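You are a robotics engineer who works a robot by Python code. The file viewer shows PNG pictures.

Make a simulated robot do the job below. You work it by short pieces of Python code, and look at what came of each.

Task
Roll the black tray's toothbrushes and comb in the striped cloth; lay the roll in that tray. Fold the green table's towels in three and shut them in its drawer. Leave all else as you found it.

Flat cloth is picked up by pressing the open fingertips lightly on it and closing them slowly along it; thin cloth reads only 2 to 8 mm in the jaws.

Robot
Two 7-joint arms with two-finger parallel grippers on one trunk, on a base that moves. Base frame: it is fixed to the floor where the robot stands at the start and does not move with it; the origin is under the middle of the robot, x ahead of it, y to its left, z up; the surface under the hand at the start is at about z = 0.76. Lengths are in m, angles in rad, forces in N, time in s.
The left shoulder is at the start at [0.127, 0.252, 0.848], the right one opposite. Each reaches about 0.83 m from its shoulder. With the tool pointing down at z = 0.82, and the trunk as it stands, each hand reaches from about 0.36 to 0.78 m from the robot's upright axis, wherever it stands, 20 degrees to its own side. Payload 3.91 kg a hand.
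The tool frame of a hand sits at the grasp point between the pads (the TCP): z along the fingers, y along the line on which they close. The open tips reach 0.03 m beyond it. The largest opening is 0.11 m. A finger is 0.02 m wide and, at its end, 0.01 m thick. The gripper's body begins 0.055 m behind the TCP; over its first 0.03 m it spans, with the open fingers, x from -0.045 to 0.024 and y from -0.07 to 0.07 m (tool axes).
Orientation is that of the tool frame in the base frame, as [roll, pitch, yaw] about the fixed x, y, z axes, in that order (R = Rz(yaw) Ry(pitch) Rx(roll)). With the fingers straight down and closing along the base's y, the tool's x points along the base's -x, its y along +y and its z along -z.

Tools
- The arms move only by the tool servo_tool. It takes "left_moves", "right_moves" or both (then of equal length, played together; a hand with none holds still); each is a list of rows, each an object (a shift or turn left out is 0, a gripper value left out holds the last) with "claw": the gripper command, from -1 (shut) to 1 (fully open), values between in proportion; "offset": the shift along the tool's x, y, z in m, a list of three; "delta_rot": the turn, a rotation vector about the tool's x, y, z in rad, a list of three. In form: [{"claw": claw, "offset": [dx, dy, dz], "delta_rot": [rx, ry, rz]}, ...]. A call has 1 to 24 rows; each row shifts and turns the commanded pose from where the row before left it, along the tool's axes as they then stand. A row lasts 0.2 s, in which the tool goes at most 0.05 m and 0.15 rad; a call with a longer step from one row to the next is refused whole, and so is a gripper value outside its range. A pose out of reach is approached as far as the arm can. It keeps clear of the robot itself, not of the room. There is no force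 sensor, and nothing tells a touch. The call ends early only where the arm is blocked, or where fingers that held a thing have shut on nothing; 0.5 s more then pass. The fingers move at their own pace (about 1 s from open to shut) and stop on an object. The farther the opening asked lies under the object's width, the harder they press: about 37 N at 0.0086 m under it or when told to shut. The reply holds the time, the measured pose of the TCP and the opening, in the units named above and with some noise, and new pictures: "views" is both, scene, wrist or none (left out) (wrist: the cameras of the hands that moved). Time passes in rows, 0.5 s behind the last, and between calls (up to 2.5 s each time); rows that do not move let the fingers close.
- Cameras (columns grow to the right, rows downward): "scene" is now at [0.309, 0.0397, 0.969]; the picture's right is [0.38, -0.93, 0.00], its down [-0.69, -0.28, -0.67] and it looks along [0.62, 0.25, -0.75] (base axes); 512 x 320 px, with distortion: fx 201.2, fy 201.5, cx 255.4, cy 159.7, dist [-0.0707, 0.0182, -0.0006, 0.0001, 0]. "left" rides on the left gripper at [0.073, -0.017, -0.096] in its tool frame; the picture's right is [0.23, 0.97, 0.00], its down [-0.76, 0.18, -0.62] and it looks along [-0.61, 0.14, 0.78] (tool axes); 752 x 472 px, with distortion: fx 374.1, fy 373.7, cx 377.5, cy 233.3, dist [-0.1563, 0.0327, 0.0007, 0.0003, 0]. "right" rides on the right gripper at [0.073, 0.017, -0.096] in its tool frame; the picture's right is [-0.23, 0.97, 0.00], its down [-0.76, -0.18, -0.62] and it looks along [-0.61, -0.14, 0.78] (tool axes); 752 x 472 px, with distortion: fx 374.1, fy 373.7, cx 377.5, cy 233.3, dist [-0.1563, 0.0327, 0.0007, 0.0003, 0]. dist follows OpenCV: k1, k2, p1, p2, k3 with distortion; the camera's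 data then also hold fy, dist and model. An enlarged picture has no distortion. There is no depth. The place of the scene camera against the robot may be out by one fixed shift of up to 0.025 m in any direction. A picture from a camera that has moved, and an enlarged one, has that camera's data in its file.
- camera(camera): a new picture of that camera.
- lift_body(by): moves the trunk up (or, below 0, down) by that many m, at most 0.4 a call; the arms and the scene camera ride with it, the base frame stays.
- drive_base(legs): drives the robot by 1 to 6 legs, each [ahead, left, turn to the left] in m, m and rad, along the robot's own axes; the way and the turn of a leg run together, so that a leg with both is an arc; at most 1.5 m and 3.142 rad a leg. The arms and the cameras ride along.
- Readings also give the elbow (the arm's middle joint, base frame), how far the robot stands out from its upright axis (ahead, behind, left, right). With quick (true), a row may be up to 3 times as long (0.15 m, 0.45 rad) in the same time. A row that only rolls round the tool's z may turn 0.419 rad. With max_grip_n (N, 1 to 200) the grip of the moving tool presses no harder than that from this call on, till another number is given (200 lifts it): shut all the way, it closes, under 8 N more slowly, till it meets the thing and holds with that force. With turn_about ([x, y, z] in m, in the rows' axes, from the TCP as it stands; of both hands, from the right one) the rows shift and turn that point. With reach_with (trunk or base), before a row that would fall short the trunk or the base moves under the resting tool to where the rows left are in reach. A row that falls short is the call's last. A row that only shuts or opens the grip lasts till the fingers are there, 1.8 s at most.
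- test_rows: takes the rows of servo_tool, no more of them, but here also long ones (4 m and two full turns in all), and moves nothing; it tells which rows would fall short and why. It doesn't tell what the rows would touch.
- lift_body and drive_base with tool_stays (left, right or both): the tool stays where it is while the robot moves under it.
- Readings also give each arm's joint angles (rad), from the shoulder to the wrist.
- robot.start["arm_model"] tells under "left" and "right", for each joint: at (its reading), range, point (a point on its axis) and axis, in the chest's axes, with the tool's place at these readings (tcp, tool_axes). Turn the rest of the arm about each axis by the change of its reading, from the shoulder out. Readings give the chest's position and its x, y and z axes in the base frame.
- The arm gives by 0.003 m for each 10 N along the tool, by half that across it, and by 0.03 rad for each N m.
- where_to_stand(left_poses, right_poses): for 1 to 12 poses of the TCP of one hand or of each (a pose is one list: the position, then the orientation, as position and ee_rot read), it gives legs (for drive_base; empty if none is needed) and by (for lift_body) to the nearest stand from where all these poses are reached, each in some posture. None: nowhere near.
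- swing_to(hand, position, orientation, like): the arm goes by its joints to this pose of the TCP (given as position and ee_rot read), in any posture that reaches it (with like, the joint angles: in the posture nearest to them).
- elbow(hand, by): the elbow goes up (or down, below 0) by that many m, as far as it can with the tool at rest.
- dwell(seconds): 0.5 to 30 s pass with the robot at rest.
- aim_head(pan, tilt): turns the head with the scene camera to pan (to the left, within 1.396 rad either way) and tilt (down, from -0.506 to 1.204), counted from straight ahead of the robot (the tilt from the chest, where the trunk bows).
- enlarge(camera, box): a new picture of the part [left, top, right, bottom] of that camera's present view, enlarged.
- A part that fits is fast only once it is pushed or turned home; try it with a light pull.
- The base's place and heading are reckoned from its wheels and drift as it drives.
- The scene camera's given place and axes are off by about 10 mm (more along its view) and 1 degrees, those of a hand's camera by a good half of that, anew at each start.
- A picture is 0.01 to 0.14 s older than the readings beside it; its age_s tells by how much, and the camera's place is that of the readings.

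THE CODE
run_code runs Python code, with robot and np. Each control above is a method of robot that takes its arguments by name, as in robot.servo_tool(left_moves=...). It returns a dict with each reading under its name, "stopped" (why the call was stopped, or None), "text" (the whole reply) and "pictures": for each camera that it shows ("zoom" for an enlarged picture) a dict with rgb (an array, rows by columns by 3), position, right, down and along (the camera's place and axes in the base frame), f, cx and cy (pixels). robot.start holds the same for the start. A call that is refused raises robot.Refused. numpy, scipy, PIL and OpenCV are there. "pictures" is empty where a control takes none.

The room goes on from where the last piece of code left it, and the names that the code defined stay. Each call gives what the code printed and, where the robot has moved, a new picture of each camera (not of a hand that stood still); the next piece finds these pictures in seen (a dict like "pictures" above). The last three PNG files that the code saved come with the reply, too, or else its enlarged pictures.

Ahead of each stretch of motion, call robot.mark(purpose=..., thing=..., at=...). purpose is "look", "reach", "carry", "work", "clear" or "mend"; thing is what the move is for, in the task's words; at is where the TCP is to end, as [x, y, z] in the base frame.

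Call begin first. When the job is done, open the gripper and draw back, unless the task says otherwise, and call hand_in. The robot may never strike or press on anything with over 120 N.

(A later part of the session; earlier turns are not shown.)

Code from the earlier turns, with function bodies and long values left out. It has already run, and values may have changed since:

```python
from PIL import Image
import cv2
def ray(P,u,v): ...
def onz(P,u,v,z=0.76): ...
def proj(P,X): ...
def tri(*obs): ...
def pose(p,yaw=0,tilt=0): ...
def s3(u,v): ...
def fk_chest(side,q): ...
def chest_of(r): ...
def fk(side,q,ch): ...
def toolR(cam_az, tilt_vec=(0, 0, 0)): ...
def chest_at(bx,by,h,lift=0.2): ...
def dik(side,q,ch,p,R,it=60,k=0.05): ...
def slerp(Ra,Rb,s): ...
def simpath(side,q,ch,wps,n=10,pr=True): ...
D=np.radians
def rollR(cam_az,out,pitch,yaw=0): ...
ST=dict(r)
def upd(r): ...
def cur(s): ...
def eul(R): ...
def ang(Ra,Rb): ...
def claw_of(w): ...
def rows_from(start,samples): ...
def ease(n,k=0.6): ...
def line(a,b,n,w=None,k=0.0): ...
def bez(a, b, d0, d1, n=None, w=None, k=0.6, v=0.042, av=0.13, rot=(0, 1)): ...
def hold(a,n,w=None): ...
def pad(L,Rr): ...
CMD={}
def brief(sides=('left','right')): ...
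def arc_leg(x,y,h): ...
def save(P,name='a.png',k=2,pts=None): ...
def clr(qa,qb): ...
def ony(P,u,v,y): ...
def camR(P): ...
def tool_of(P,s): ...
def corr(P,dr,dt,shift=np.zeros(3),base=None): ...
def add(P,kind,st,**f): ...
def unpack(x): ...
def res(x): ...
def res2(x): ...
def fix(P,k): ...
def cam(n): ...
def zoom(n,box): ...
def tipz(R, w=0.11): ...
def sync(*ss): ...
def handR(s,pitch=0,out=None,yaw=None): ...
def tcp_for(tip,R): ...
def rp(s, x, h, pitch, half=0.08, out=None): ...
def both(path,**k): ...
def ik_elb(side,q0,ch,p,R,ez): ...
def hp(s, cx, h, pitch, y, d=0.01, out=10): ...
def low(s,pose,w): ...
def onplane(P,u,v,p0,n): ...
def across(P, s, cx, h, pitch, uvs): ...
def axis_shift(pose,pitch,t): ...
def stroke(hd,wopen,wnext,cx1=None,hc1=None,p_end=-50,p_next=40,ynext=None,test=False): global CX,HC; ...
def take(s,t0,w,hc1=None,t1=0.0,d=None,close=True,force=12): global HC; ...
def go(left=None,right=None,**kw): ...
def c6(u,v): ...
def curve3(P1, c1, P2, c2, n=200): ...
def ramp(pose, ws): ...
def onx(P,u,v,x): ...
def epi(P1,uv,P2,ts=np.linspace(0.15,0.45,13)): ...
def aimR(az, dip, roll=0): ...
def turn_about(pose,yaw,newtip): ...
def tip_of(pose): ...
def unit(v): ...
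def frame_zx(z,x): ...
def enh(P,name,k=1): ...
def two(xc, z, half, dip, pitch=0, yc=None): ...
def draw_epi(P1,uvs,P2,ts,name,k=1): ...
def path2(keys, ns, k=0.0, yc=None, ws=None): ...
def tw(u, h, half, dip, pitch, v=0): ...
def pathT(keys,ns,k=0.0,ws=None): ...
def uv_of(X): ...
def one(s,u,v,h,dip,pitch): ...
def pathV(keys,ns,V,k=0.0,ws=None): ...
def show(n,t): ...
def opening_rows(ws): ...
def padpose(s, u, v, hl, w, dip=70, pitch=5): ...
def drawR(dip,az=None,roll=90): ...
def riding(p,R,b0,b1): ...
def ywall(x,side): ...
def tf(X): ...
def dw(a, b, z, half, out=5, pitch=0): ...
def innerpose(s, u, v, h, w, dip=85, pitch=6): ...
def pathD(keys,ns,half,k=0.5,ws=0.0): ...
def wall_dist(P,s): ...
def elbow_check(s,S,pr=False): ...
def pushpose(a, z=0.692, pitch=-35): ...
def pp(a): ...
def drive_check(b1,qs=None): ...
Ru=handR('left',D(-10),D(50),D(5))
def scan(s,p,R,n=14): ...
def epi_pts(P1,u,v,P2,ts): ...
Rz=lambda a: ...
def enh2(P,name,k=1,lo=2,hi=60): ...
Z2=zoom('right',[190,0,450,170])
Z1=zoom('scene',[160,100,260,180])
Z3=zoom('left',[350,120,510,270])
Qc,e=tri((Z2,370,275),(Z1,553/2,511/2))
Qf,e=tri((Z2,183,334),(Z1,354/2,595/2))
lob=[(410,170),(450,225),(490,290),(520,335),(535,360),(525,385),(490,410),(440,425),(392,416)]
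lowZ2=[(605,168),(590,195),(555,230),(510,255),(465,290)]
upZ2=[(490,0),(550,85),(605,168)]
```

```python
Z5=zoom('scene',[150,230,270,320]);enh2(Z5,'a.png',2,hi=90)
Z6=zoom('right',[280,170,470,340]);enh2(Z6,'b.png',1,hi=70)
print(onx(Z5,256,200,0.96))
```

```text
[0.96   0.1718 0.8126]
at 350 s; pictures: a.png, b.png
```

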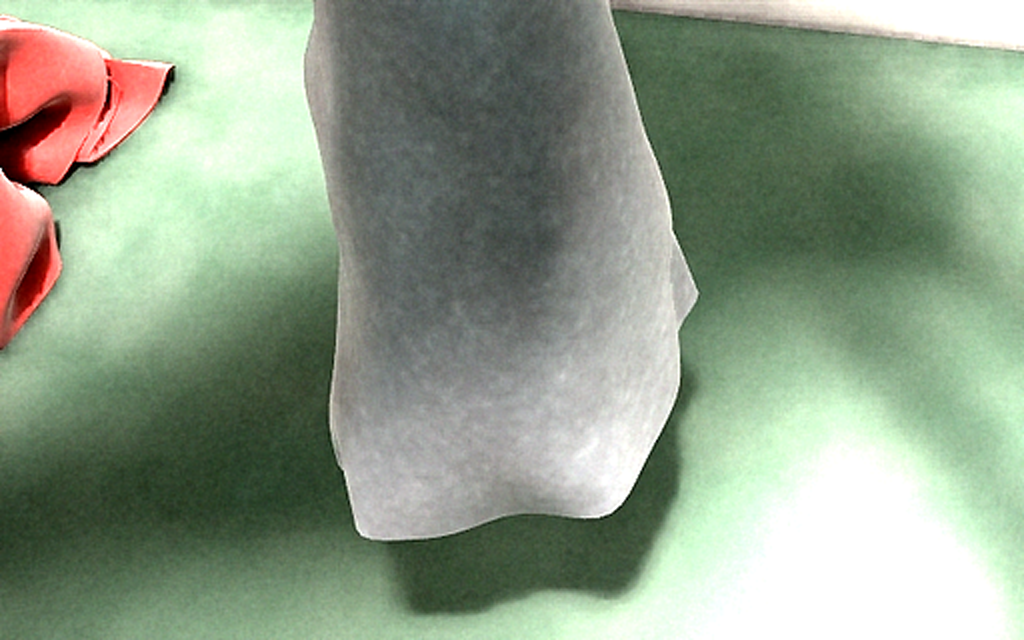

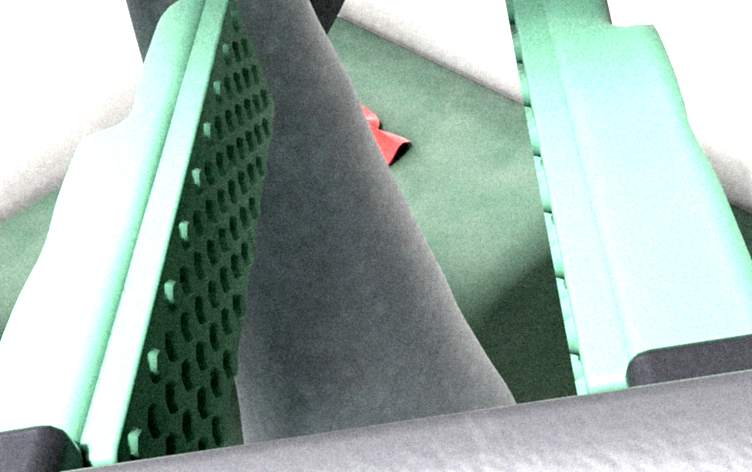

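```python
t0=tip_of(CMD['left']);t1=np.array([0.965,0.16,1.225]);n=12
SL=[(tcp_for(t0+(t1-t0)*s,Rz(130-70*s)@Ru),Rz(130-70*s)@Ru,0.0) for s in ease(n,0.6)]
Ra=aimR(85,0,0);pg=(tcp_for([0.935,0.03,1.115],Ra),Ra)
SR=bez(CMD['right'],pg,np.zeros(3),np.zeros(3),n=n,w=0.036,k=0.7)
robot.mark(purpose='work',thing='grey towel',at=[float(x) for x in SL[-1][0]])
if go(left=SL,right=SR,test=True): go(left=SL,right=SR)
Z1=zoom('scene',[150,90,270,185]);enh2(Z1,'a.png',2,hi=33)
Z2=zoom('right',[200,0,480,190]);enh2(Z2,'b.png',1,hi=45)
```

```text
left wall clearance 0.079 end q [ 2.69  0.65 -1.33  1.66 -1.64  1.41  0.49] elbow [0.66 0.43 1.21]
right wall clearance 0.058 end q [ 2.1   0.76 -1.33  1.82 -0.52  0.39 -0.99] elbow [ 0.77 -0.45  1.05]
every row is in reach
t 352.9
  l [0.9423 0.1674 1.245 ] z [ 0.74 -0.22 -0.63] open 0.0024 q [ 2.61  0.63 -1.21  1.66 -1.7   1.48  0.48] elb [0.68 0.43 1.19]
  r [ 0.9329 -0.0007  1.1149] z [ 0.09  1.   -0.  ] open 0.0343 q [ 2.09  0.76 -1.32  1.82 -0.54  0.4  -0.98] elb [ 0.77 -0.45  1.05]
   lag l [-0.0005  0.0007  0.001 ] 0.002
   lag r [ 0.0005 -0.0008 -0.0001] 0.004
at 353 s; pictures: scene, right, left, a.png, b.png
```

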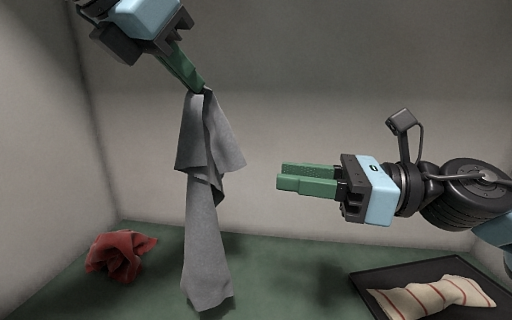

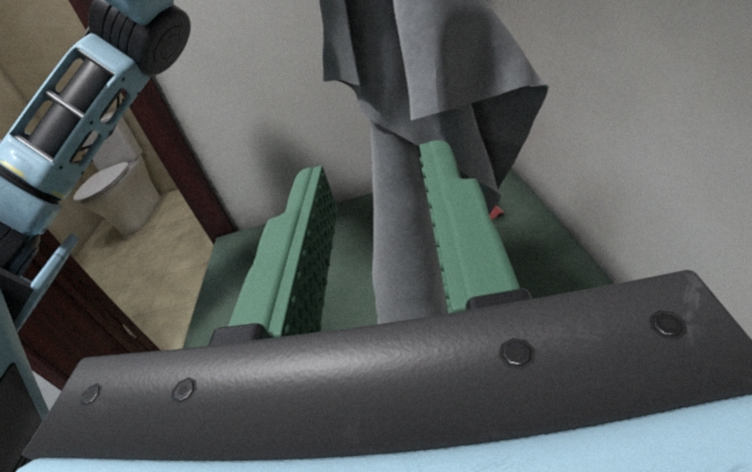

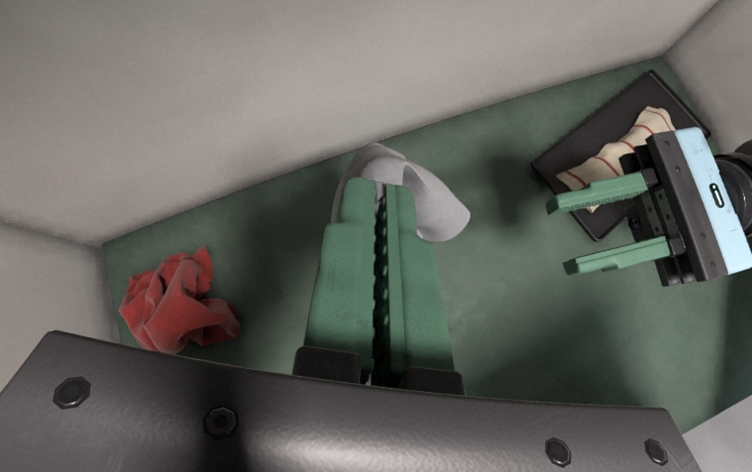

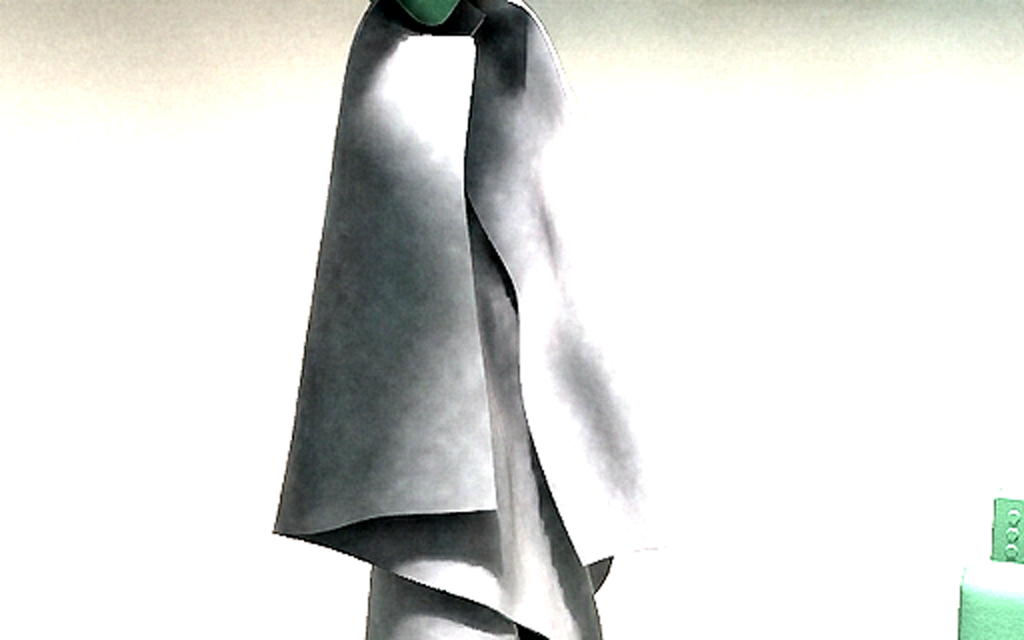

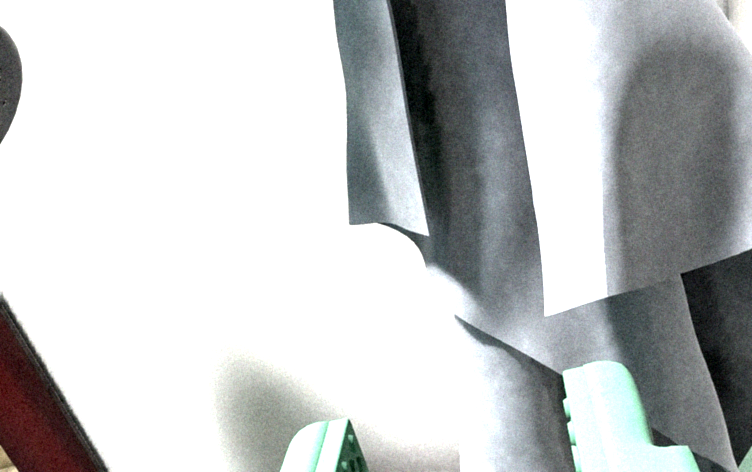

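```python
enh(Z1,'a.png',2);enh(Z2,'b.png',1)
Qc,e=tri((Z2,428,236),(Z1,496/2,510/2));print('Q',Qc,e)
Pc,e=tri((Z2,545,316),(Z1,583/2,566/2));print('P',Pc,e)
print('Q long edge');curve3(Z1,[(u/2,v/2) for u,v in[(450,512),(400,515),(360,520),(320,532),(275,533)]],Z2,[(428,236),(405,228),(380,223),(350,224)])
print('Q short');curve3(Z1,[(u/2,v/2) for u,v in[(490,430),(480,340),(470,250)]],Z2,[(428,236),(415,160),(402,80),(388,0)])
print('back edge');curve3(Z1,[(u/2,v/2) for u,v in[(330,547),(380,570),(440,595),(500,615),(545,638)]],Z2,[(383,225),(415,245),(428,275),(455,315),(510,345),(565,378)])
print('P short');curve3(Z1,[(u/2,v/2) for u,v in[(555,500),(530,430),(520,350)]],Z2,[(545,316),(535,210),(520,120),(507,0)])
Z3=zoom('left',[330,130,490,260]);enh(Z3,'c.png',1)
```

```text
Q [0.9333 0.1387 1.1191] [0.0005, 0.0005]
P [0.9603 0.1291 1.0934] [0.0014, 0.0014]
Q long edge
(225.0, 256.0) (array([0.9237, 0.145 , 1.1223]), [0.0, 0.0])
(200.0, 257.5) (array([0.9206, 0.1551, 1.1215]), [0.0005, 0.0005])
(180.0, 260.0) (array([0.92  , 0.1644, 1.1194]), [0.0008, 0.0008])
(160.0, 266.0) (array([0.9198, 0.1744, 1.1161]), [0.0004, 0.0004])
(137.5, 266.5) (array([0.9188, 0.1847, 1.1145]), [0.0012, 0.0012])
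Q short
(245.0, 215.0) (array([0.9349, 0.1394, 1.138 ]), [0.0001, 0.0001])
(240.0, 170.0) (array([0.9367, 0.141 , 1.1579]), [0.0, 0.0])
(235.0, 125.0) (array([0.9383, 0.1425, 1.1747]), [0.0026, 0.0026])
back edge
(165.0, 273.5) (array([0.9229, 0.1744, 1.1117]), [0.0, 0.0])
(190.0, 285.0) (array([0.9285, 0.1661, 1.1044]), [0.0001, 0.0001])
(220.0, 297.5) (array([0.9318, 0.1536, 1.0978]), [0.0001, 0.0001])
(250.0, 307.5) (array([0.9383, 0.1422, 1.0907]), [0.0, 0.0])
(272.5, 319.0) (array([0.9538, 0.138 , 1.0772]), [0.0, 0.0])
P short
(277.5, 250.0) (array([0.9624, 0.1366, 1.1109]), [0.0001, 0.0001])
(265.0, 215.0) (array([0.9637, 0.1425, 1.1284]), [0.0, 0.0])
(260.0, 175.0) (array([0.9646, 0.1441, 1.1482]), [0.0001, 0.0001])
at 354 s; pictures: a.png, b.png, c.png
```

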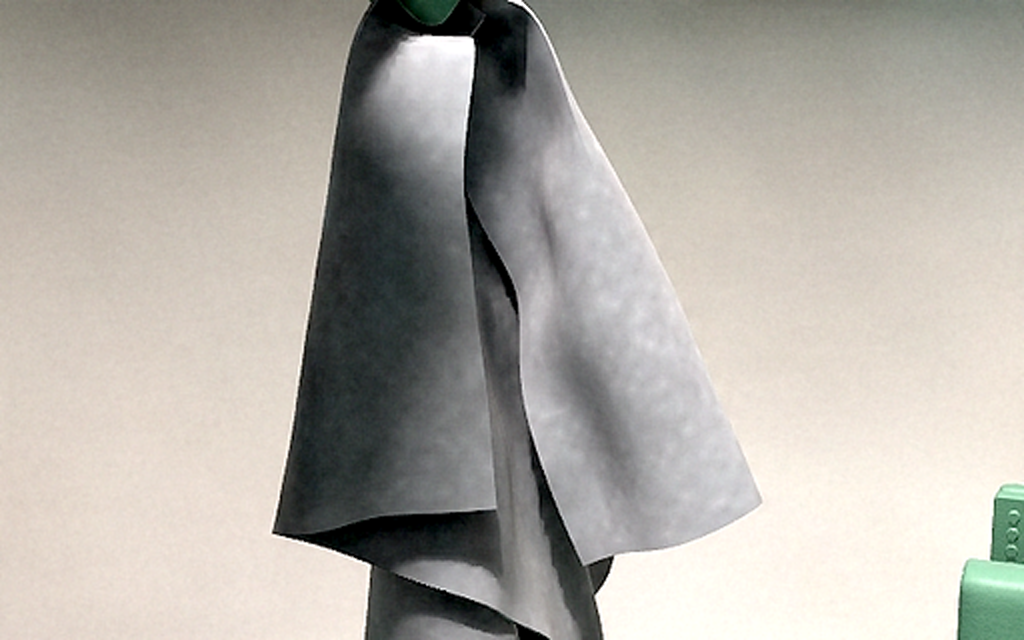

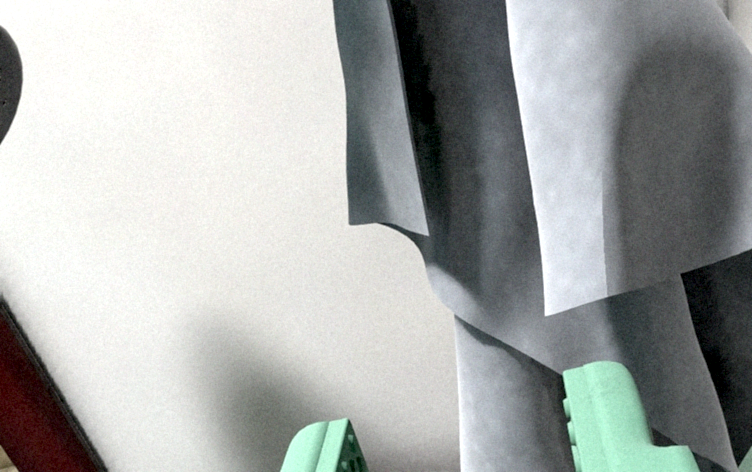

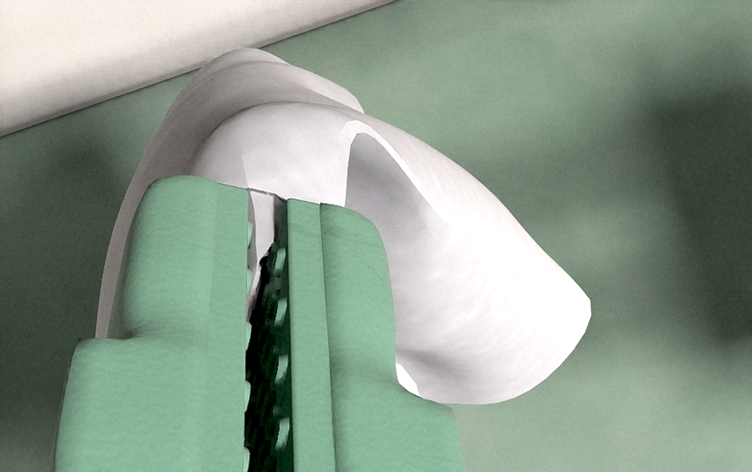

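```python
def padR(pt,R,w,sg):
    # pose with the pad tip of finger sg (tool y sign) at pt
    return np.array(pt,float)-R@[0,sg*w/2,0.03],R
Rq=aimR(100,-12,0);print(np.round(Rq,2))
w=0.03
h1=padR([0.9385,0.147,1.133],Rq,w,1)
S=bez(CMD['right'],h1,np.array([0,0.02,0]),-Rq[:,2]*0.05,n=8,w=w,k=0.7,rot=(0,0.7))
robot.mark(purpose='reach',thing='grey towel',at=[float(x) for x in h1[0]])
if go(right=S,test=True): go(right=S)
Z1=zoom('scene',[170,120,260,190]);enh(Z1,'a.png',2)
Z2=zoom('right',[270,60,510,240]);enh(Z2,'b.png',1)
```

```text
[[ 0.04  0.98 -0.17]
 [-0.2   0.17  0.96]
 [ 0.98  0.    0.21]]
right wall clearance 0.079 end q [ 1.9   0.32 -1.1   1.47 -0.43  0.61 -1.25] elbow [ 0.81 -0.32  0.99]
every row is in reach
t 355.9
  r [0.9293 0.1149 1.1268] z [-0.17  0.96  0.21] open 0.0304 q [ 1.9   0.33 -1.1   1.47 -0.42  0.61 -1.26] elb [ 0.81 -0.32  0.99]
   lag r [ 0.0005 -0.0006  0.    ] 0.004
at 356 s; pictures: scene, right, a.png, b.png
```

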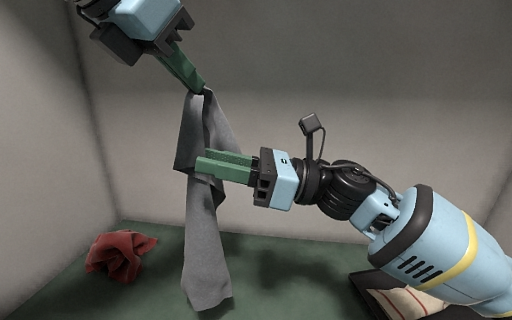

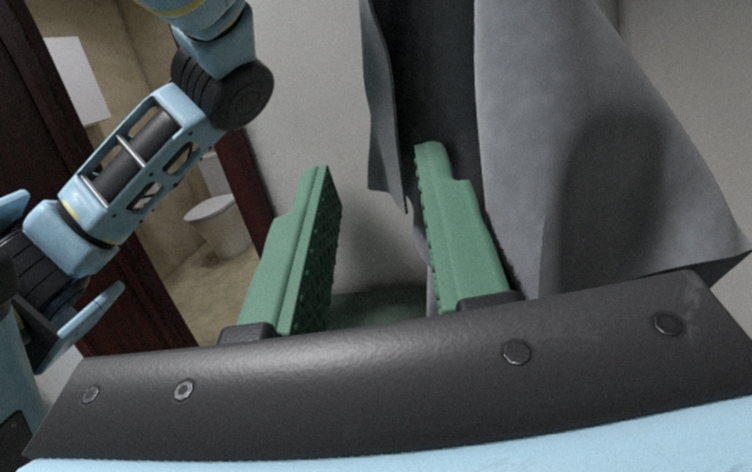

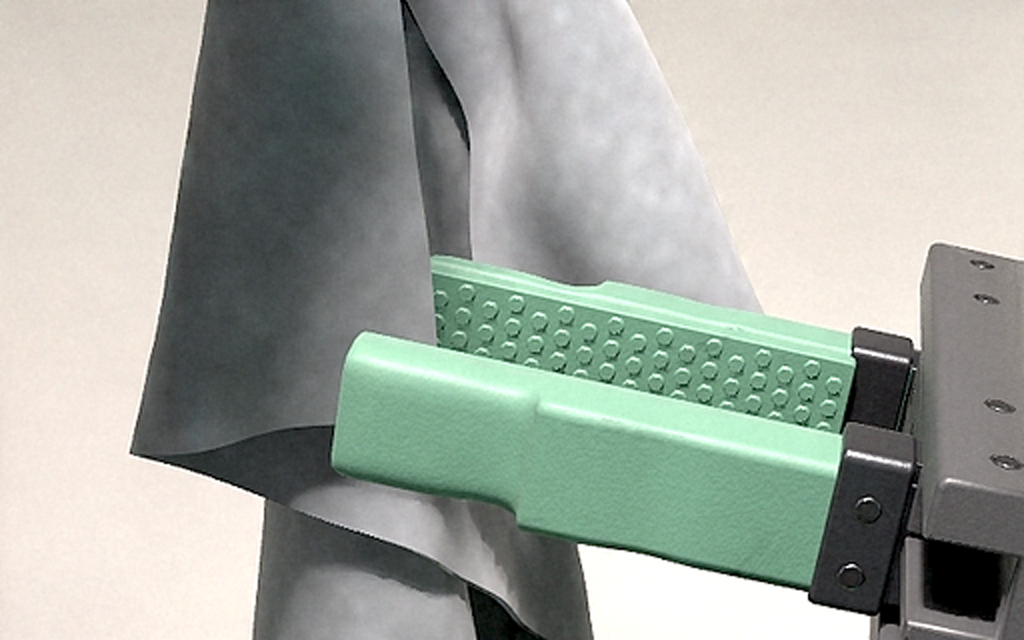

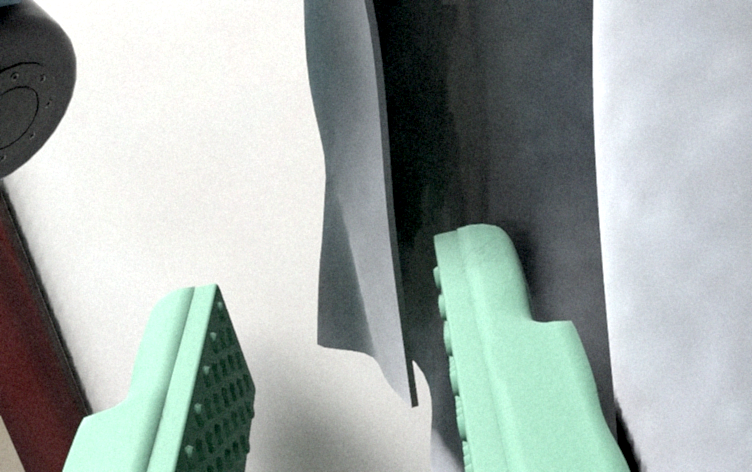

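```python
S=[padR(p,Rq,w_,1)+(w_,) for p,w_ in[([0.934,0.151,1.133],0.03),([0.929,0.156,1.133],0.026),([0.925,0.161,1.134],0.02),([0.923,0.164,1.134],0.014)]]
go(right=S,quiet=True)
Z2=zoom('right',[270,60,510,240]);enh(Z2,'b.png',1)
Z1=zoom('scene',[170,120,260,190]);enh(Z1,'a.png',2)
```

```text
at 358 s; pictures: scene, right, b.png, a.png
```

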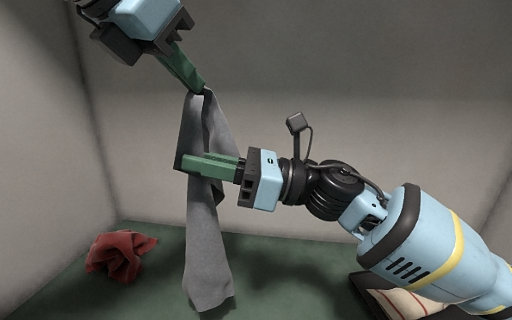

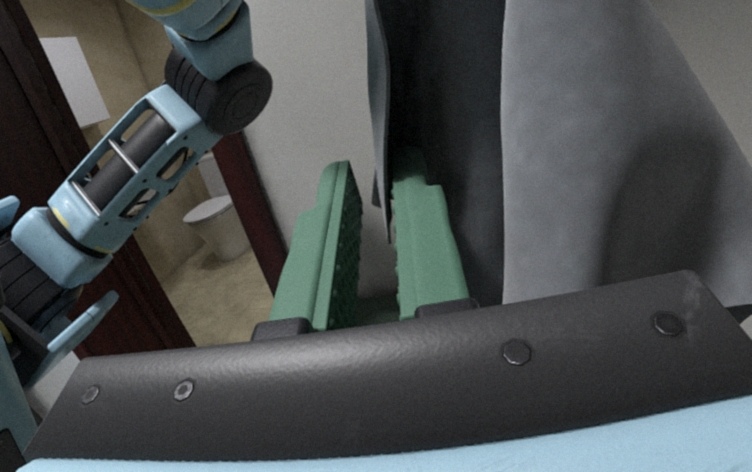

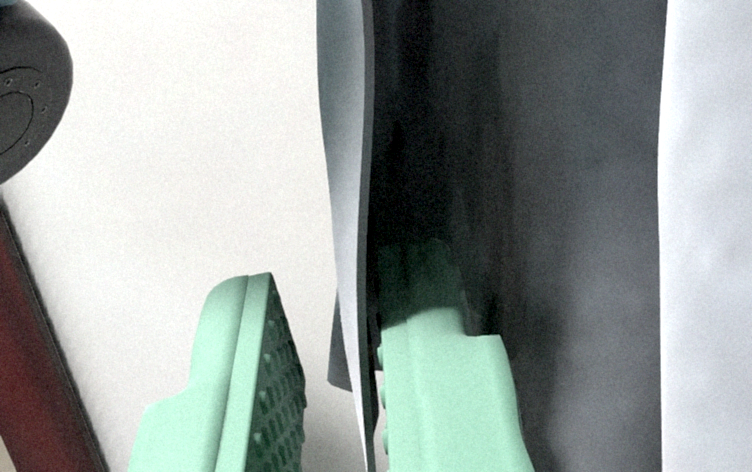

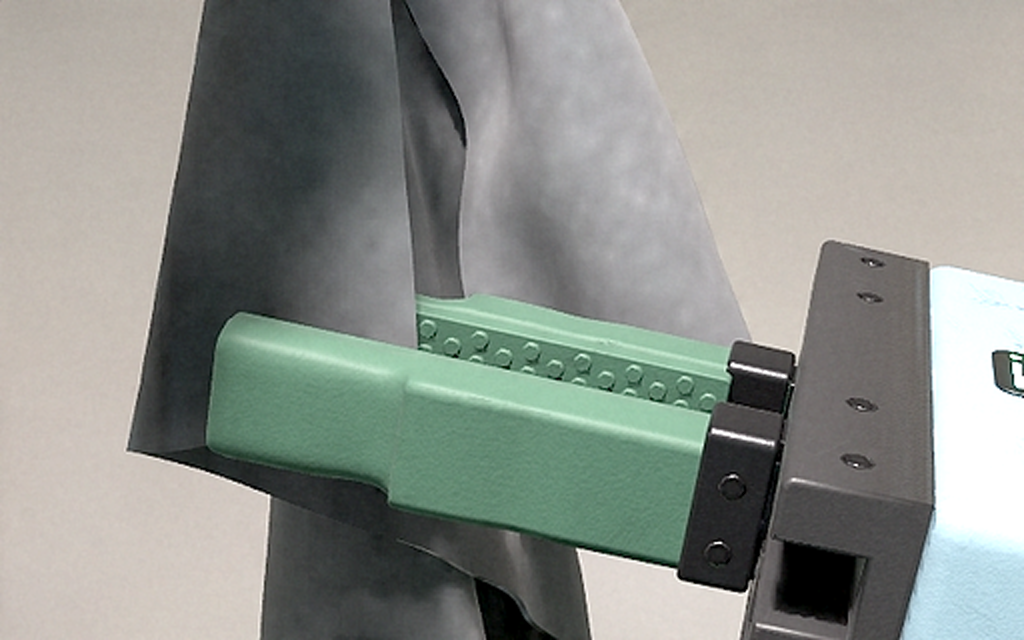

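```python
go(right=[padR([0.9225,0.164,1.134],Rq,0.002,1)+(0.0,)],quiet=True);print(ST['right_opening'])
ch=chest_of(ST)
for x,y in[(0.90,0.03),(0.90,-0.03),(0.95,0.03),(0.95,-0.03)]:
    row=[]
    for az in(-30,-50,-70,-90,-110):
        R=aimR(az,-10,0);m,e,q=scan('left',tcp_for([x,y,0.95],R),R,20);row.append('%d:%.2f/%.2f'%(az,m,e))
    print(x,y,row)
for tip,out in[([0.92,-0.03,1.22],0),([0.92,-0.03,1.22],10),([0.88,-0.03,1.22],0),([0.92,-0.03,1.25],20)]:
    R=handR('right',D(-10),D(out),D(5));print(tip,out,scan('right',tcp_for(tip,R),R,20))
```

```text
0.002
0.9 0.03 ['-30:0.04/0.00', '-50:0.02/0.00', '-70:0.01/0.00', '-90:0.02/0.00', '-110:0.03/0.00']
0.9 -0.03 ['-30:0.06/0.00', '-50:0.04/0.00', '-70:0.03/0.00', '-90:0.04/0.00', '-110:0.04/0.00']
0.95 0.03 ['-30:0.05/0.00', '-50:0.03/0.00', '-70:0.02/0.00', '-90:0.03/0.00', '-110:0.04/0.00']
0.95 -0.03 ['-30:0.06/0.00', '-50:0.05/0.00', '-70:0.04/0.00', '-90:0.05/0.00', '-110:0.05/0.00']
[0.92, -0.03, 1.22] 0 (np.float64(0.1654585831668725), np.float64(1.2918136589417134e-05), array([ 2.9428,  0.1105, -1.686 ,  0.938 , -1.032 ,  1.8972, -0.688 ]))
[0.92, -0.03, 1.22] 10 (np.float64(0.15942122325027902), np.float64(9.961243237783498e-06), array([ 2.9241,  0.2231, -1.6495,  1.0436, -0.9615,  1.773 , -0.6559]))
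[0.88, -0.03, 1.22] 0 (np.float64(0.1589853633371035), np.float64(1.335777339915196e-05), array([ 2.942 ,  0.1838, -1.5738,  1.1324, -1.0405,  1.9163, -0.5271]))
[0.92, -0.03, 1.25] 20 (np.float64(0.15513049408283325), np.float64(9.569367186948095e-06), array([ 2.9129,  0.2708, -1.5794,  0.9993, -0.9058,  1.7311, -0.6803]))
at 358 s; pictures: scene, right
```

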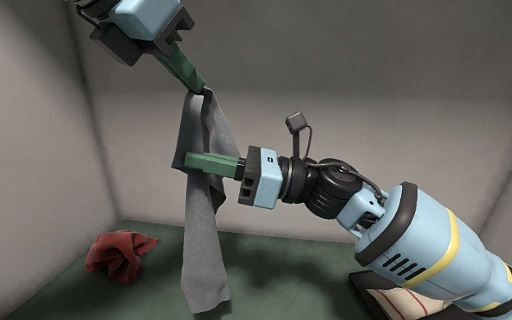

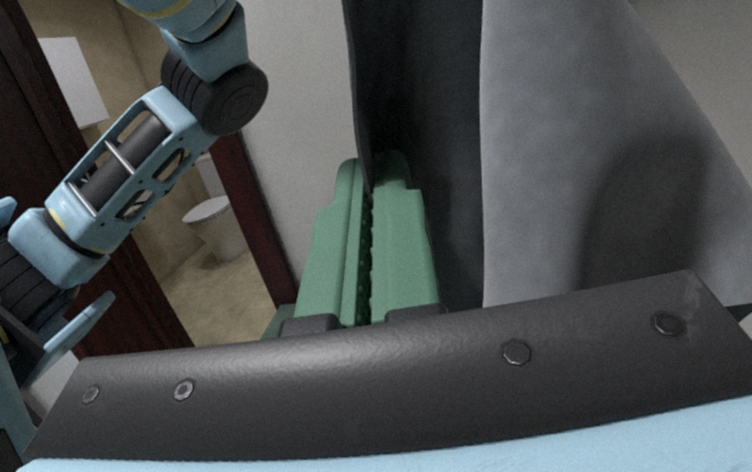

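```python
R1=aimR(92,42,0);a1=(tcp_for([0.925,0.088,1.195],R1),R1)
SR=bez(CMD['right'],a1,np.array([0,-0.03,0.01]),np.array([0,-0.005,-0.03]),n=9,w=0.0,k=0.2)
SL=hold(CMD['left'],8,0.0)+hold(CMD['left'],1,0.03)
R2=handR('right',D(-8),D(3),D(5));a2=(tcp_for([0.915,-0.045,1.225],R2),R2)
SR+=bez(a1,a2,np.array([0,-0.02,0.02]),np.array([0,0.02,0]),n=14,w=0.0,k=0.5,rot=(0,0.7))
pl,Rl=CMD['left'];l1=(pl-Rl[:,2]*0.035+[0,0.01,0],Rl)
Rr=aimR(-55,22,0);l2=(tcp_for([0.90,0.09,1.0],Rr),Rr)
SL+=[(pl-Rl[:,2]*0.012,Rl,0.034),l1+(0.036,)]+bez(l1,l2,np.array([-0.03,0.02,-0.01]),np.array([-0.01,0.03,0.08]),n=12,w=0.036,k=0.5)
print(go(left=SL,right=SR,test=True))
```

```text
left wall clearance -0.003 end q [ 1.88  0.97 -1.16  2.21 -1.82  0.64  0.25] elbow [0.62 0.51 1.01]
TOO NEAR THE WALL
False
at 358 s; pictures: none, as the robot has not moved
```

```python
for tip,az,dip in[([0.97,0.08,1.0],-60,25),([1.0,0.08,1.0],-80,25),([0.97,0.08,1.0],-80,40),([0.95,0.06,1.0],-60,40),([0.98,0.05,0.98],-90,20)]:
    Rr=aimR(az,dip,0);l2=(tcp_for(tip,Rr),Rr)
    S_=SL[:11]+bez(l1,l2,np.array([-0.02,0.01,-0.02]),np.array([-0.01,0.03,0.08]),n=12,w=0.036,k=0.5)
    m,q,el=elbow_check('left',S_);print(tip,az,dip,round(m,3),np.round(q,2),np.round(el,2))
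```

```text
[0.97, 0.08, 1.0] -60 25 0.031 [ 1.89  0.78 -1.12  1.86 -1.53  0.76 -0.15] [0.67 0.47 1.  ]
[1.0, 0.08, 1.0] -80 25 0.043 [ 1.86  0.57 -0.96  1.41 -1.11  1.12 -0.81] [0.71 0.42 0.99]
[0.97, 0.08, 1.0] -80 40 0.05 [ 2.    0.59 -1.08  1.51 -1.23  1.24 -0.6 ] [0.72 0.42 1.03]
[0.95, 0.06, 1.0] -60 40 0.052 [ 2.05  0.68 -1.18  1.85 -1.57  1.04  0.03] [0.7  0.45 1.04]
[0.98, 0.05, 0.98] -90 20 0.041 [ 1.78  0.49 -0.93  1.34 -1.01  1.19 -1.  ] [0.72 0.4  0.96]
at 358 s; pictures: none, as the robot has not moved
```

```python
R2=handR('right',D(-10),D(3),D(5));a2=(tcp_for([0.95,-0.04,1.225],R2),R2)
SR=SR[:9]+bez(a1,a2,np.array([0,-0.02,0.02]),np.array([0,0.02,0]),n=14,w=0.0,k=0.5,rot=(0,0.7))
Rr=aimR(-80,36,0);l2=(tcp_for([0.965,0.095,1.01],Rr),Rr)
SL=SL[:11]+bez(l1,l2,np.array([-0.02,0.01,-0.02]),np.array([-0.01,0.03,0.08]),n=12,w=0.036,k=0.5)
robot.mark(purpose='work',thing='grey towel',at=[float(x) for x in a2[0]])
if go(left=SL,right=SR,test=True): go(left=SL,right=SR)
Z1=zoom('scene',[220,60,400,200]);enh(Z1,'a.png',2)
Z2=zoom('scene',[220,180,400,320]);enh(Z2,'b.png',2)
```

```text
left wall clearance 0.042 end q [ 1.97  0.64 -1.03  1.54 -1.18  1.22 -0.64] elbow [0.71 0.44 1.02]
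right wall clearance 0.165 end q [ 2.93  0.09 -1.74  0.79 -1.01  1.88 -0.82] elbow [ 0.73 -0.24  1.29]
every row is in reach
t 363.4
  l [0.9599 0.119  1.0277] z [ 0.14 -0.8  -0.59] open 0.0367 q [ 1.98  0.65 -1.06  1.55 -1.17  1.21 -0.64] elb [0.71 0.44 1.02]
  r [ 0.9451 -0.0421  1.2551] z [ 0.17  0.07 -0.98] open 0.0020 q [ 2.9   0.09 -1.66  0.78 -1.08  1.92 -0.8 ] elb [ 0.73 -0.24  1.28]
   lag l [-0.0009  0.0001  0.0001] 0.002
   lag r [ 0.0001 -0.0001  0.0006] 0.003
at 364 s; pictures: scene, right, left, a.png, b.png
```

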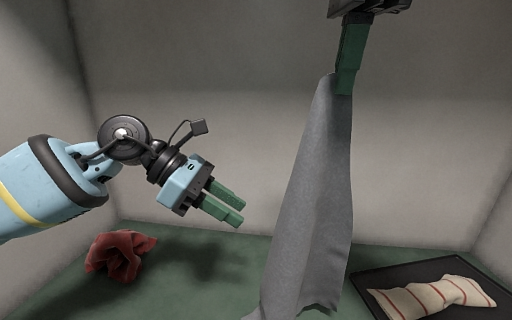

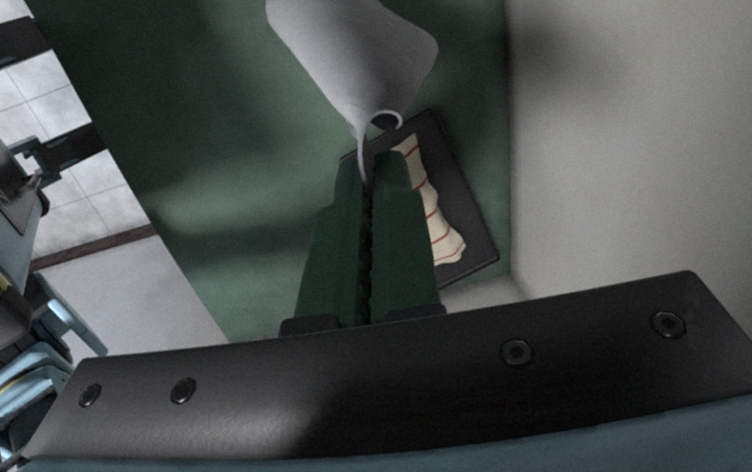

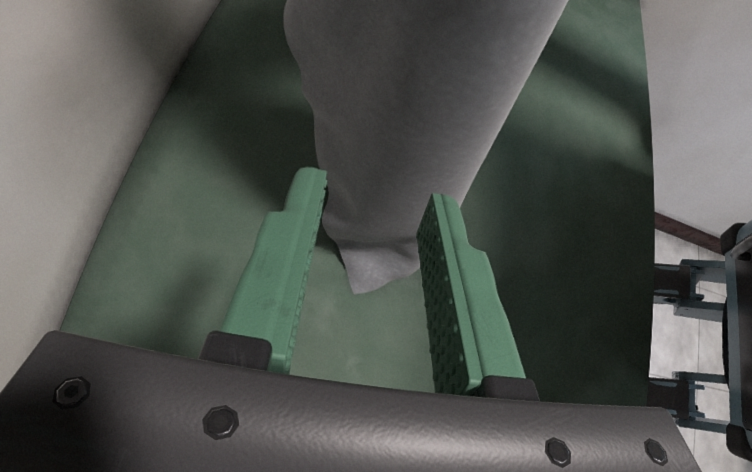

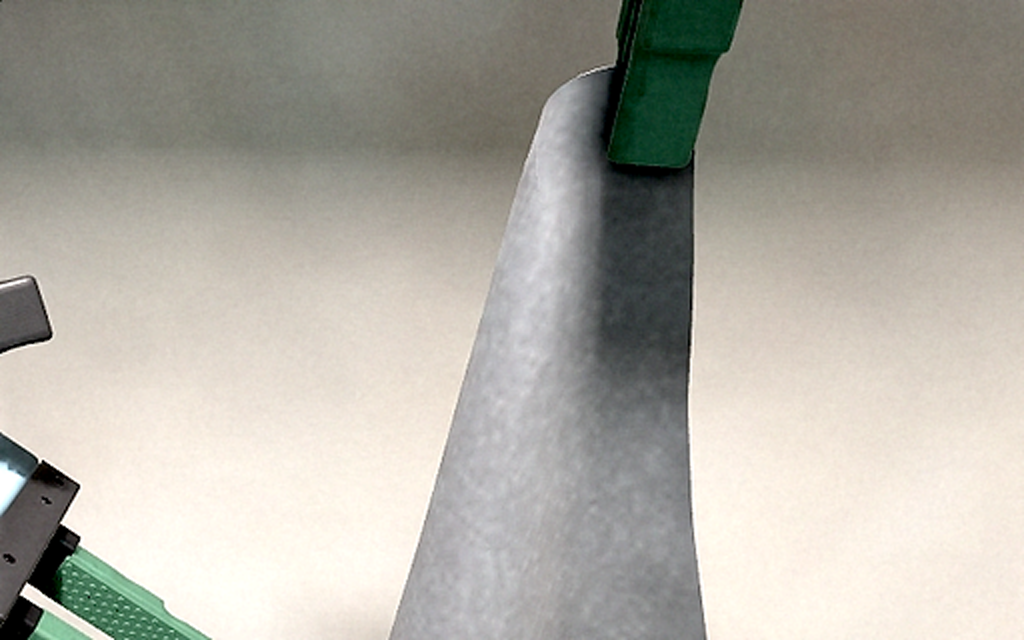

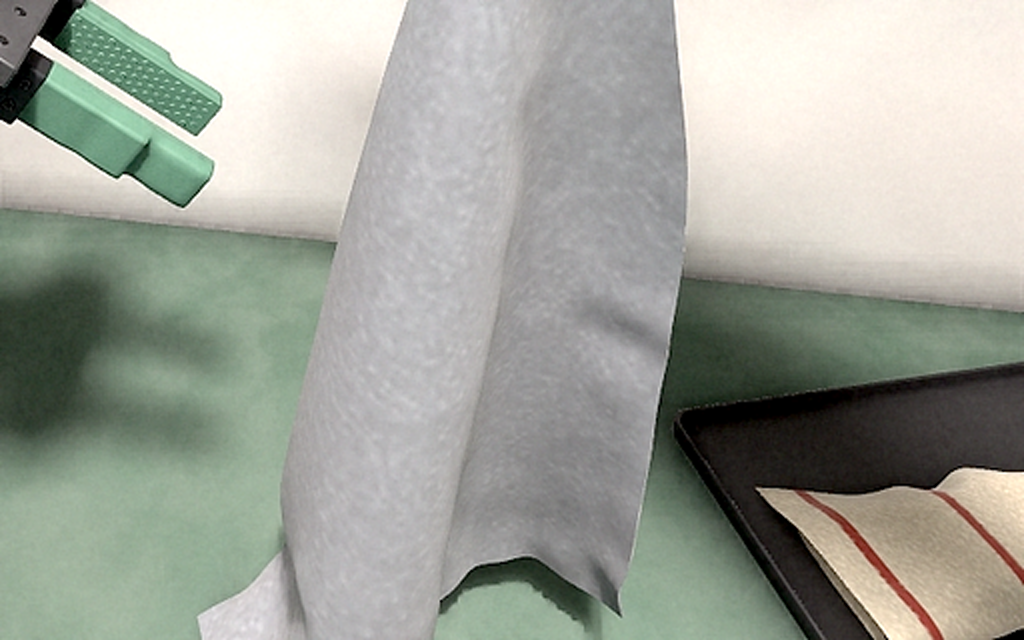

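```python
for az,dip in[(-40,35),(-50,38),(-30,30)]:
    R3=aimR(az,dip,180);t0=tip_of(CMD['right']);t1=np.array([0.97,-0.05,1.225]);R0=CMD['right'][1];n=14
    SR=[(tcp_for(t0+(t1-t0)*s,slerp(R0,R3,s)),slerp(R0,R3,s),0.0) for s in ease(n,0.5)]
    print(az,dip,go(right=SR,test=True))
```

```text
right wall clearance 0.286 end q [ 2.95 -0.01 -1.77  1.18 -1.72  1.96 -1.46] elbow [ 0.72 -0.21  1.29]
every row is in reach
-40 35 True
right wall clearance 0.287 end q [ 2.95 -0.12 -1.89  0.96 -1.6   1.99 -1.45] elbow [ 0.71 -0.18  1.28]
every row is in reach
-50 38 True
right wall clearance 0.275 end q [ 2.95  0.1  -1.72  1.4  -1.82  1.89 -1.48] elbow [ 0.72 -0.25  1.29]
every row is in reach
-30 30 True
at 367 s; pictures: scene
```

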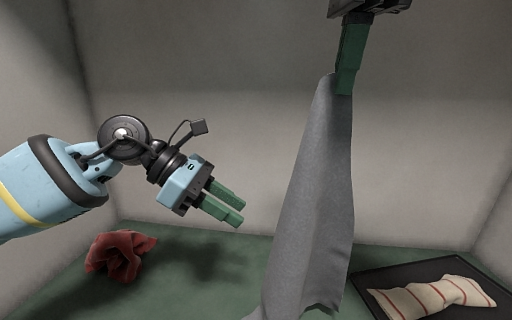

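```python
R3=aimR(-40,27,180);t1=np.array([0.97,-0.055,1.23])
SR=[(tcp_for(t0+(t1-t0)*s,slerp(R0,R3,s)),slerp(R0,R3,s),0.0) for s in ease(n,0.5)]
robot.mark(purpose='work',thing='grey towel',at=[float(x) for x in SR[-1][0]])
if go(right=SR,test=True): go(right=SR)
Z1=zoom('scene',[230,60,410,200]);enh(Z1,'a.png',2)
Z2=zoom('scene',[230,180,410,320]);enh(Z2,'b.png',2)
Z3=cam('left');enh(Z3,'c.png',1)
```

```text
right wall clearance 0.286 end q [ 2.95  0.   -1.79  1.28 -1.83  1.98 -1.43] elbow [ 0.72 -0.22  1.29]
every row is in reach
t 370.3
  r [ 0.9502 -0.038   1.2442] z [ 0.68 -0.57 -0.45] open 0.0020 q [ 2.96  0.   -1.81  1.28 -1.81  1.97 -1.42] elb [ 0.72 -0.22  1.29]
   lag r [ 0.0007 -0.0002  0.0006] 0.002
at 371 s; pictures: scene, right, a.png, b.png, c.png
```

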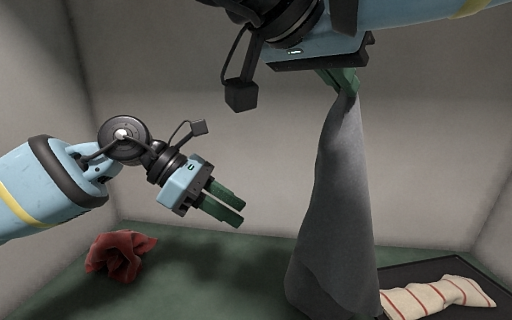

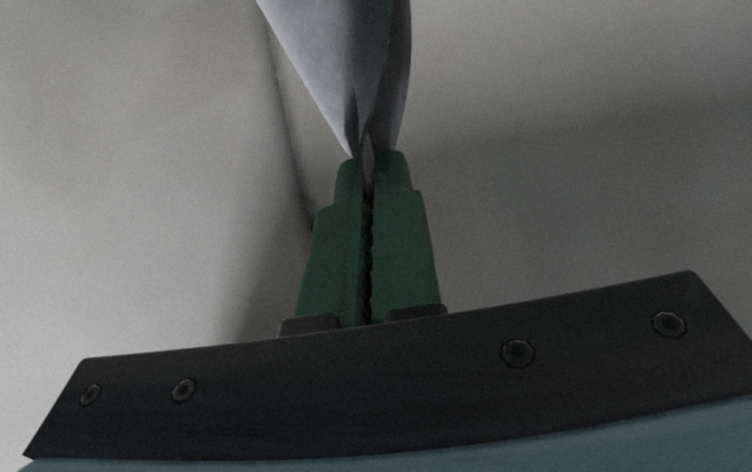

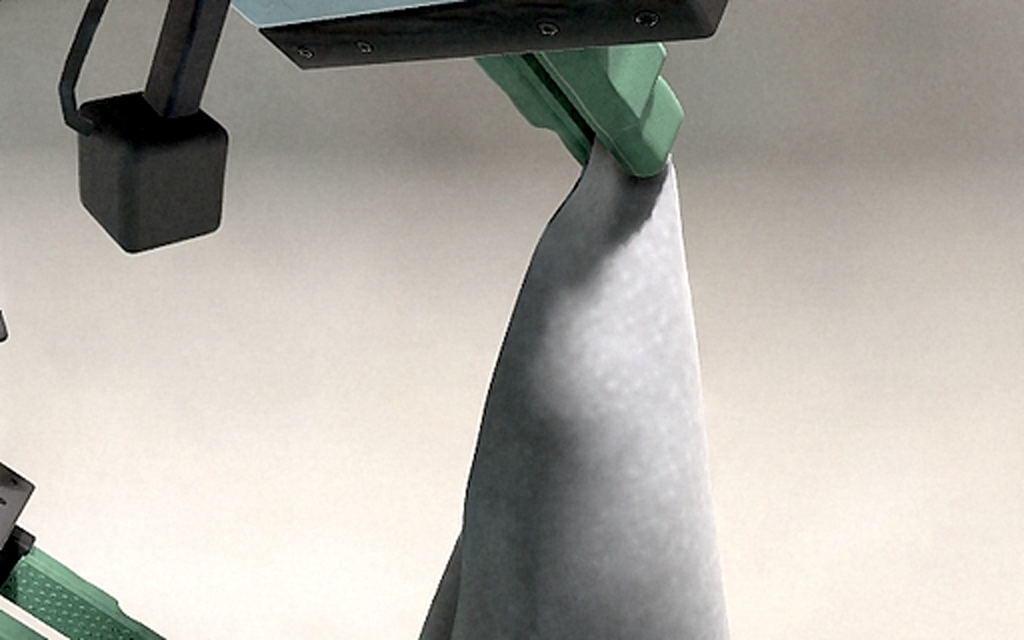

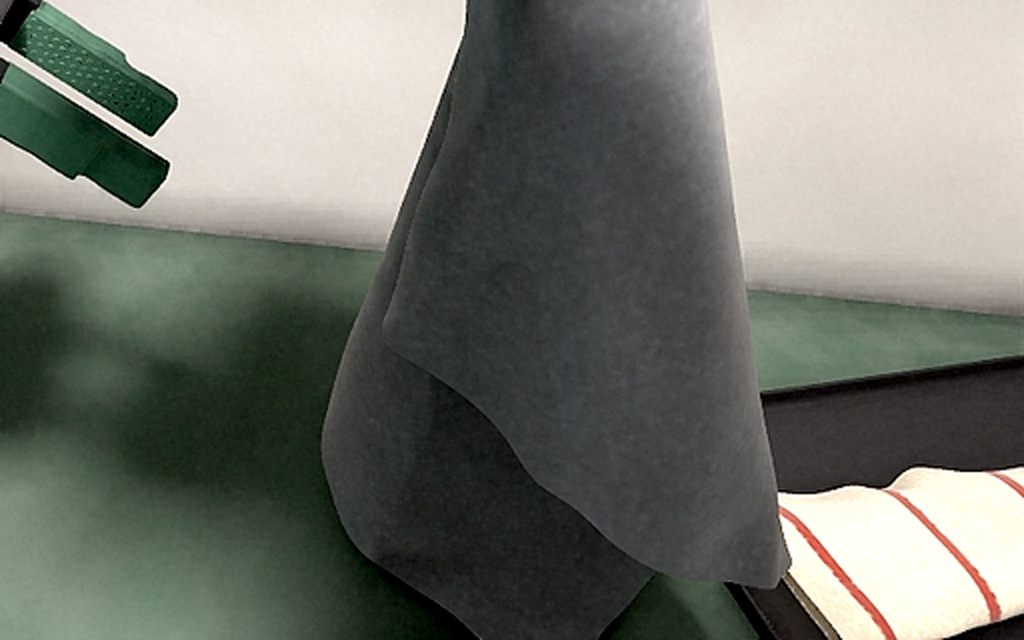

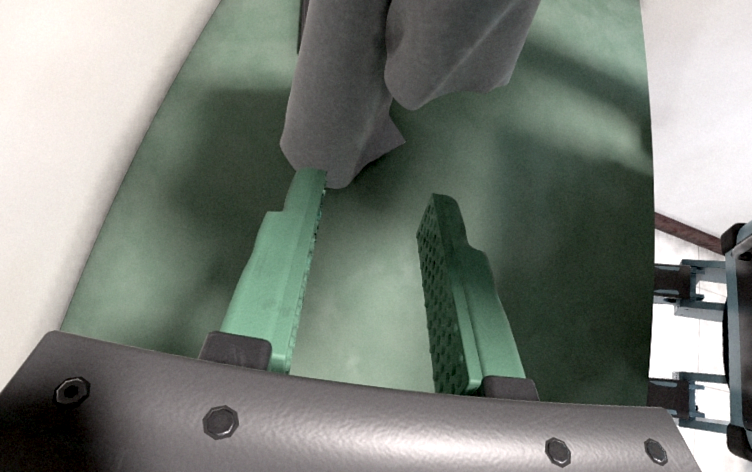

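```python
Z3=zoom('left',[330,0,520,130]);enh(Z3,'a.png',1)
Z2=zoom('scene',[270,215,350,290]);enh(Z2,'b.png',2)
Z4=zoom('right',[230,0,450,170]);enh(Z4,'c.png',1)
```

```text
at 375 s; pictures: a.png, b.png, c.png
```

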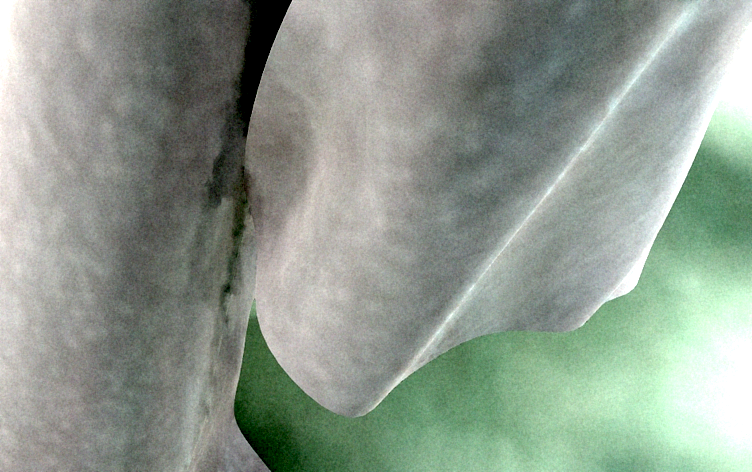

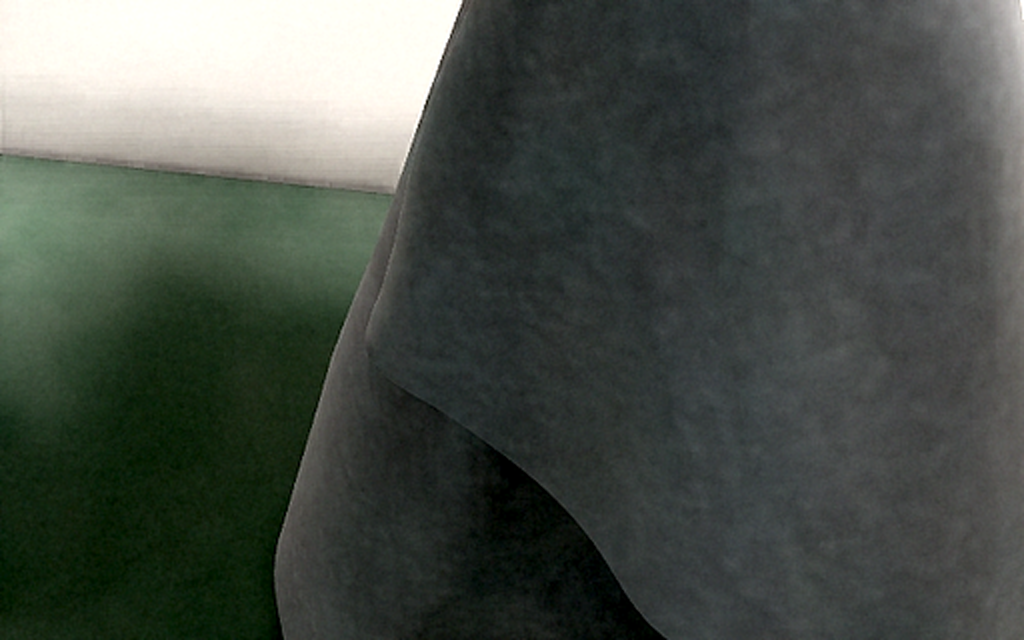

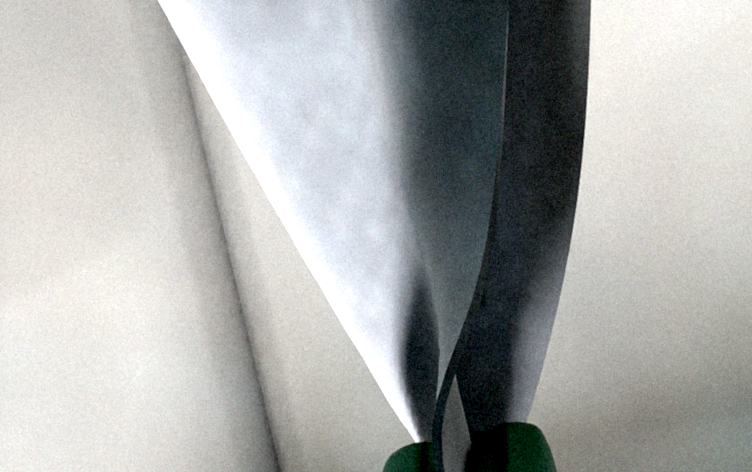

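```python
Z1=zoom('scene',[280,80,380,220]);enh(Z1,'a.png',2)
Z5=cam('right');enh(Z5,'b.png',1)
for uv in[(437,400),(460,345),(480,290),(495,200),(503,100),(507,5)]:
    o,d=ray(Z4,*uv);print(uv,[(np.round(o+d*t,3),np.round(proj(Z1,[o+d*t])[0]*2)) for t in(0.11,0.13,0.15)])
```

```text
(437, 400) [(array([ 0.946, -0.033,  1.219]), array([534.,  89.])), (array([ 0.959, -0.048,  1.218]), array([579.,  92.])), (array([ 0.972, -0.063,  1.217]), array([621.,  95.]))]
(460, 345) [(array([ 0.948, -0.03 ,  1.214]), array([518., 108.])), (array([ 0.962, -0.045,  1.212]), array([560., 114.])), (array([ 0.976, -0.059,  1.209]), array([599., 119.]))]
(480, 290) [(array([ 0.95 , -0.028,  1.208]), array([503., 127.])), (array([ 0.965, -0.041,  1.205]), array([543., 135.])), (array([ 0.979, -0.055,  1.202]), array([579., 142.]))]
(495, 200) [(array([ 0.952, -0.024,  1.2  ]), array([485., 156.])), (array([ 0.966, -0.037,  1.195]), array([521., 168.])), (array([ 0.98 , -0.05 ,  1.191]), array([554., 178.]))]
(503, 100) [(array([ 0.952, -0.02 ,  1.191]), array([468., 186.])), (array([ 0.966, -0.032,  1.185]), array([501., 201.])), (array([ 0.98 , -0.045,  1.179]), array([532., 215.]))]
(507, 5) [(array([ 0.951, -0.017,  1.184]), array([453., 211.])), (array([ 0.965, -0.028,  1.176]), array([485., 229.])), (array([ 0.979, -0.04 ,  1.169]), array([513., 245.]))]
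at 377 s; pictures: a.png, b.png
```

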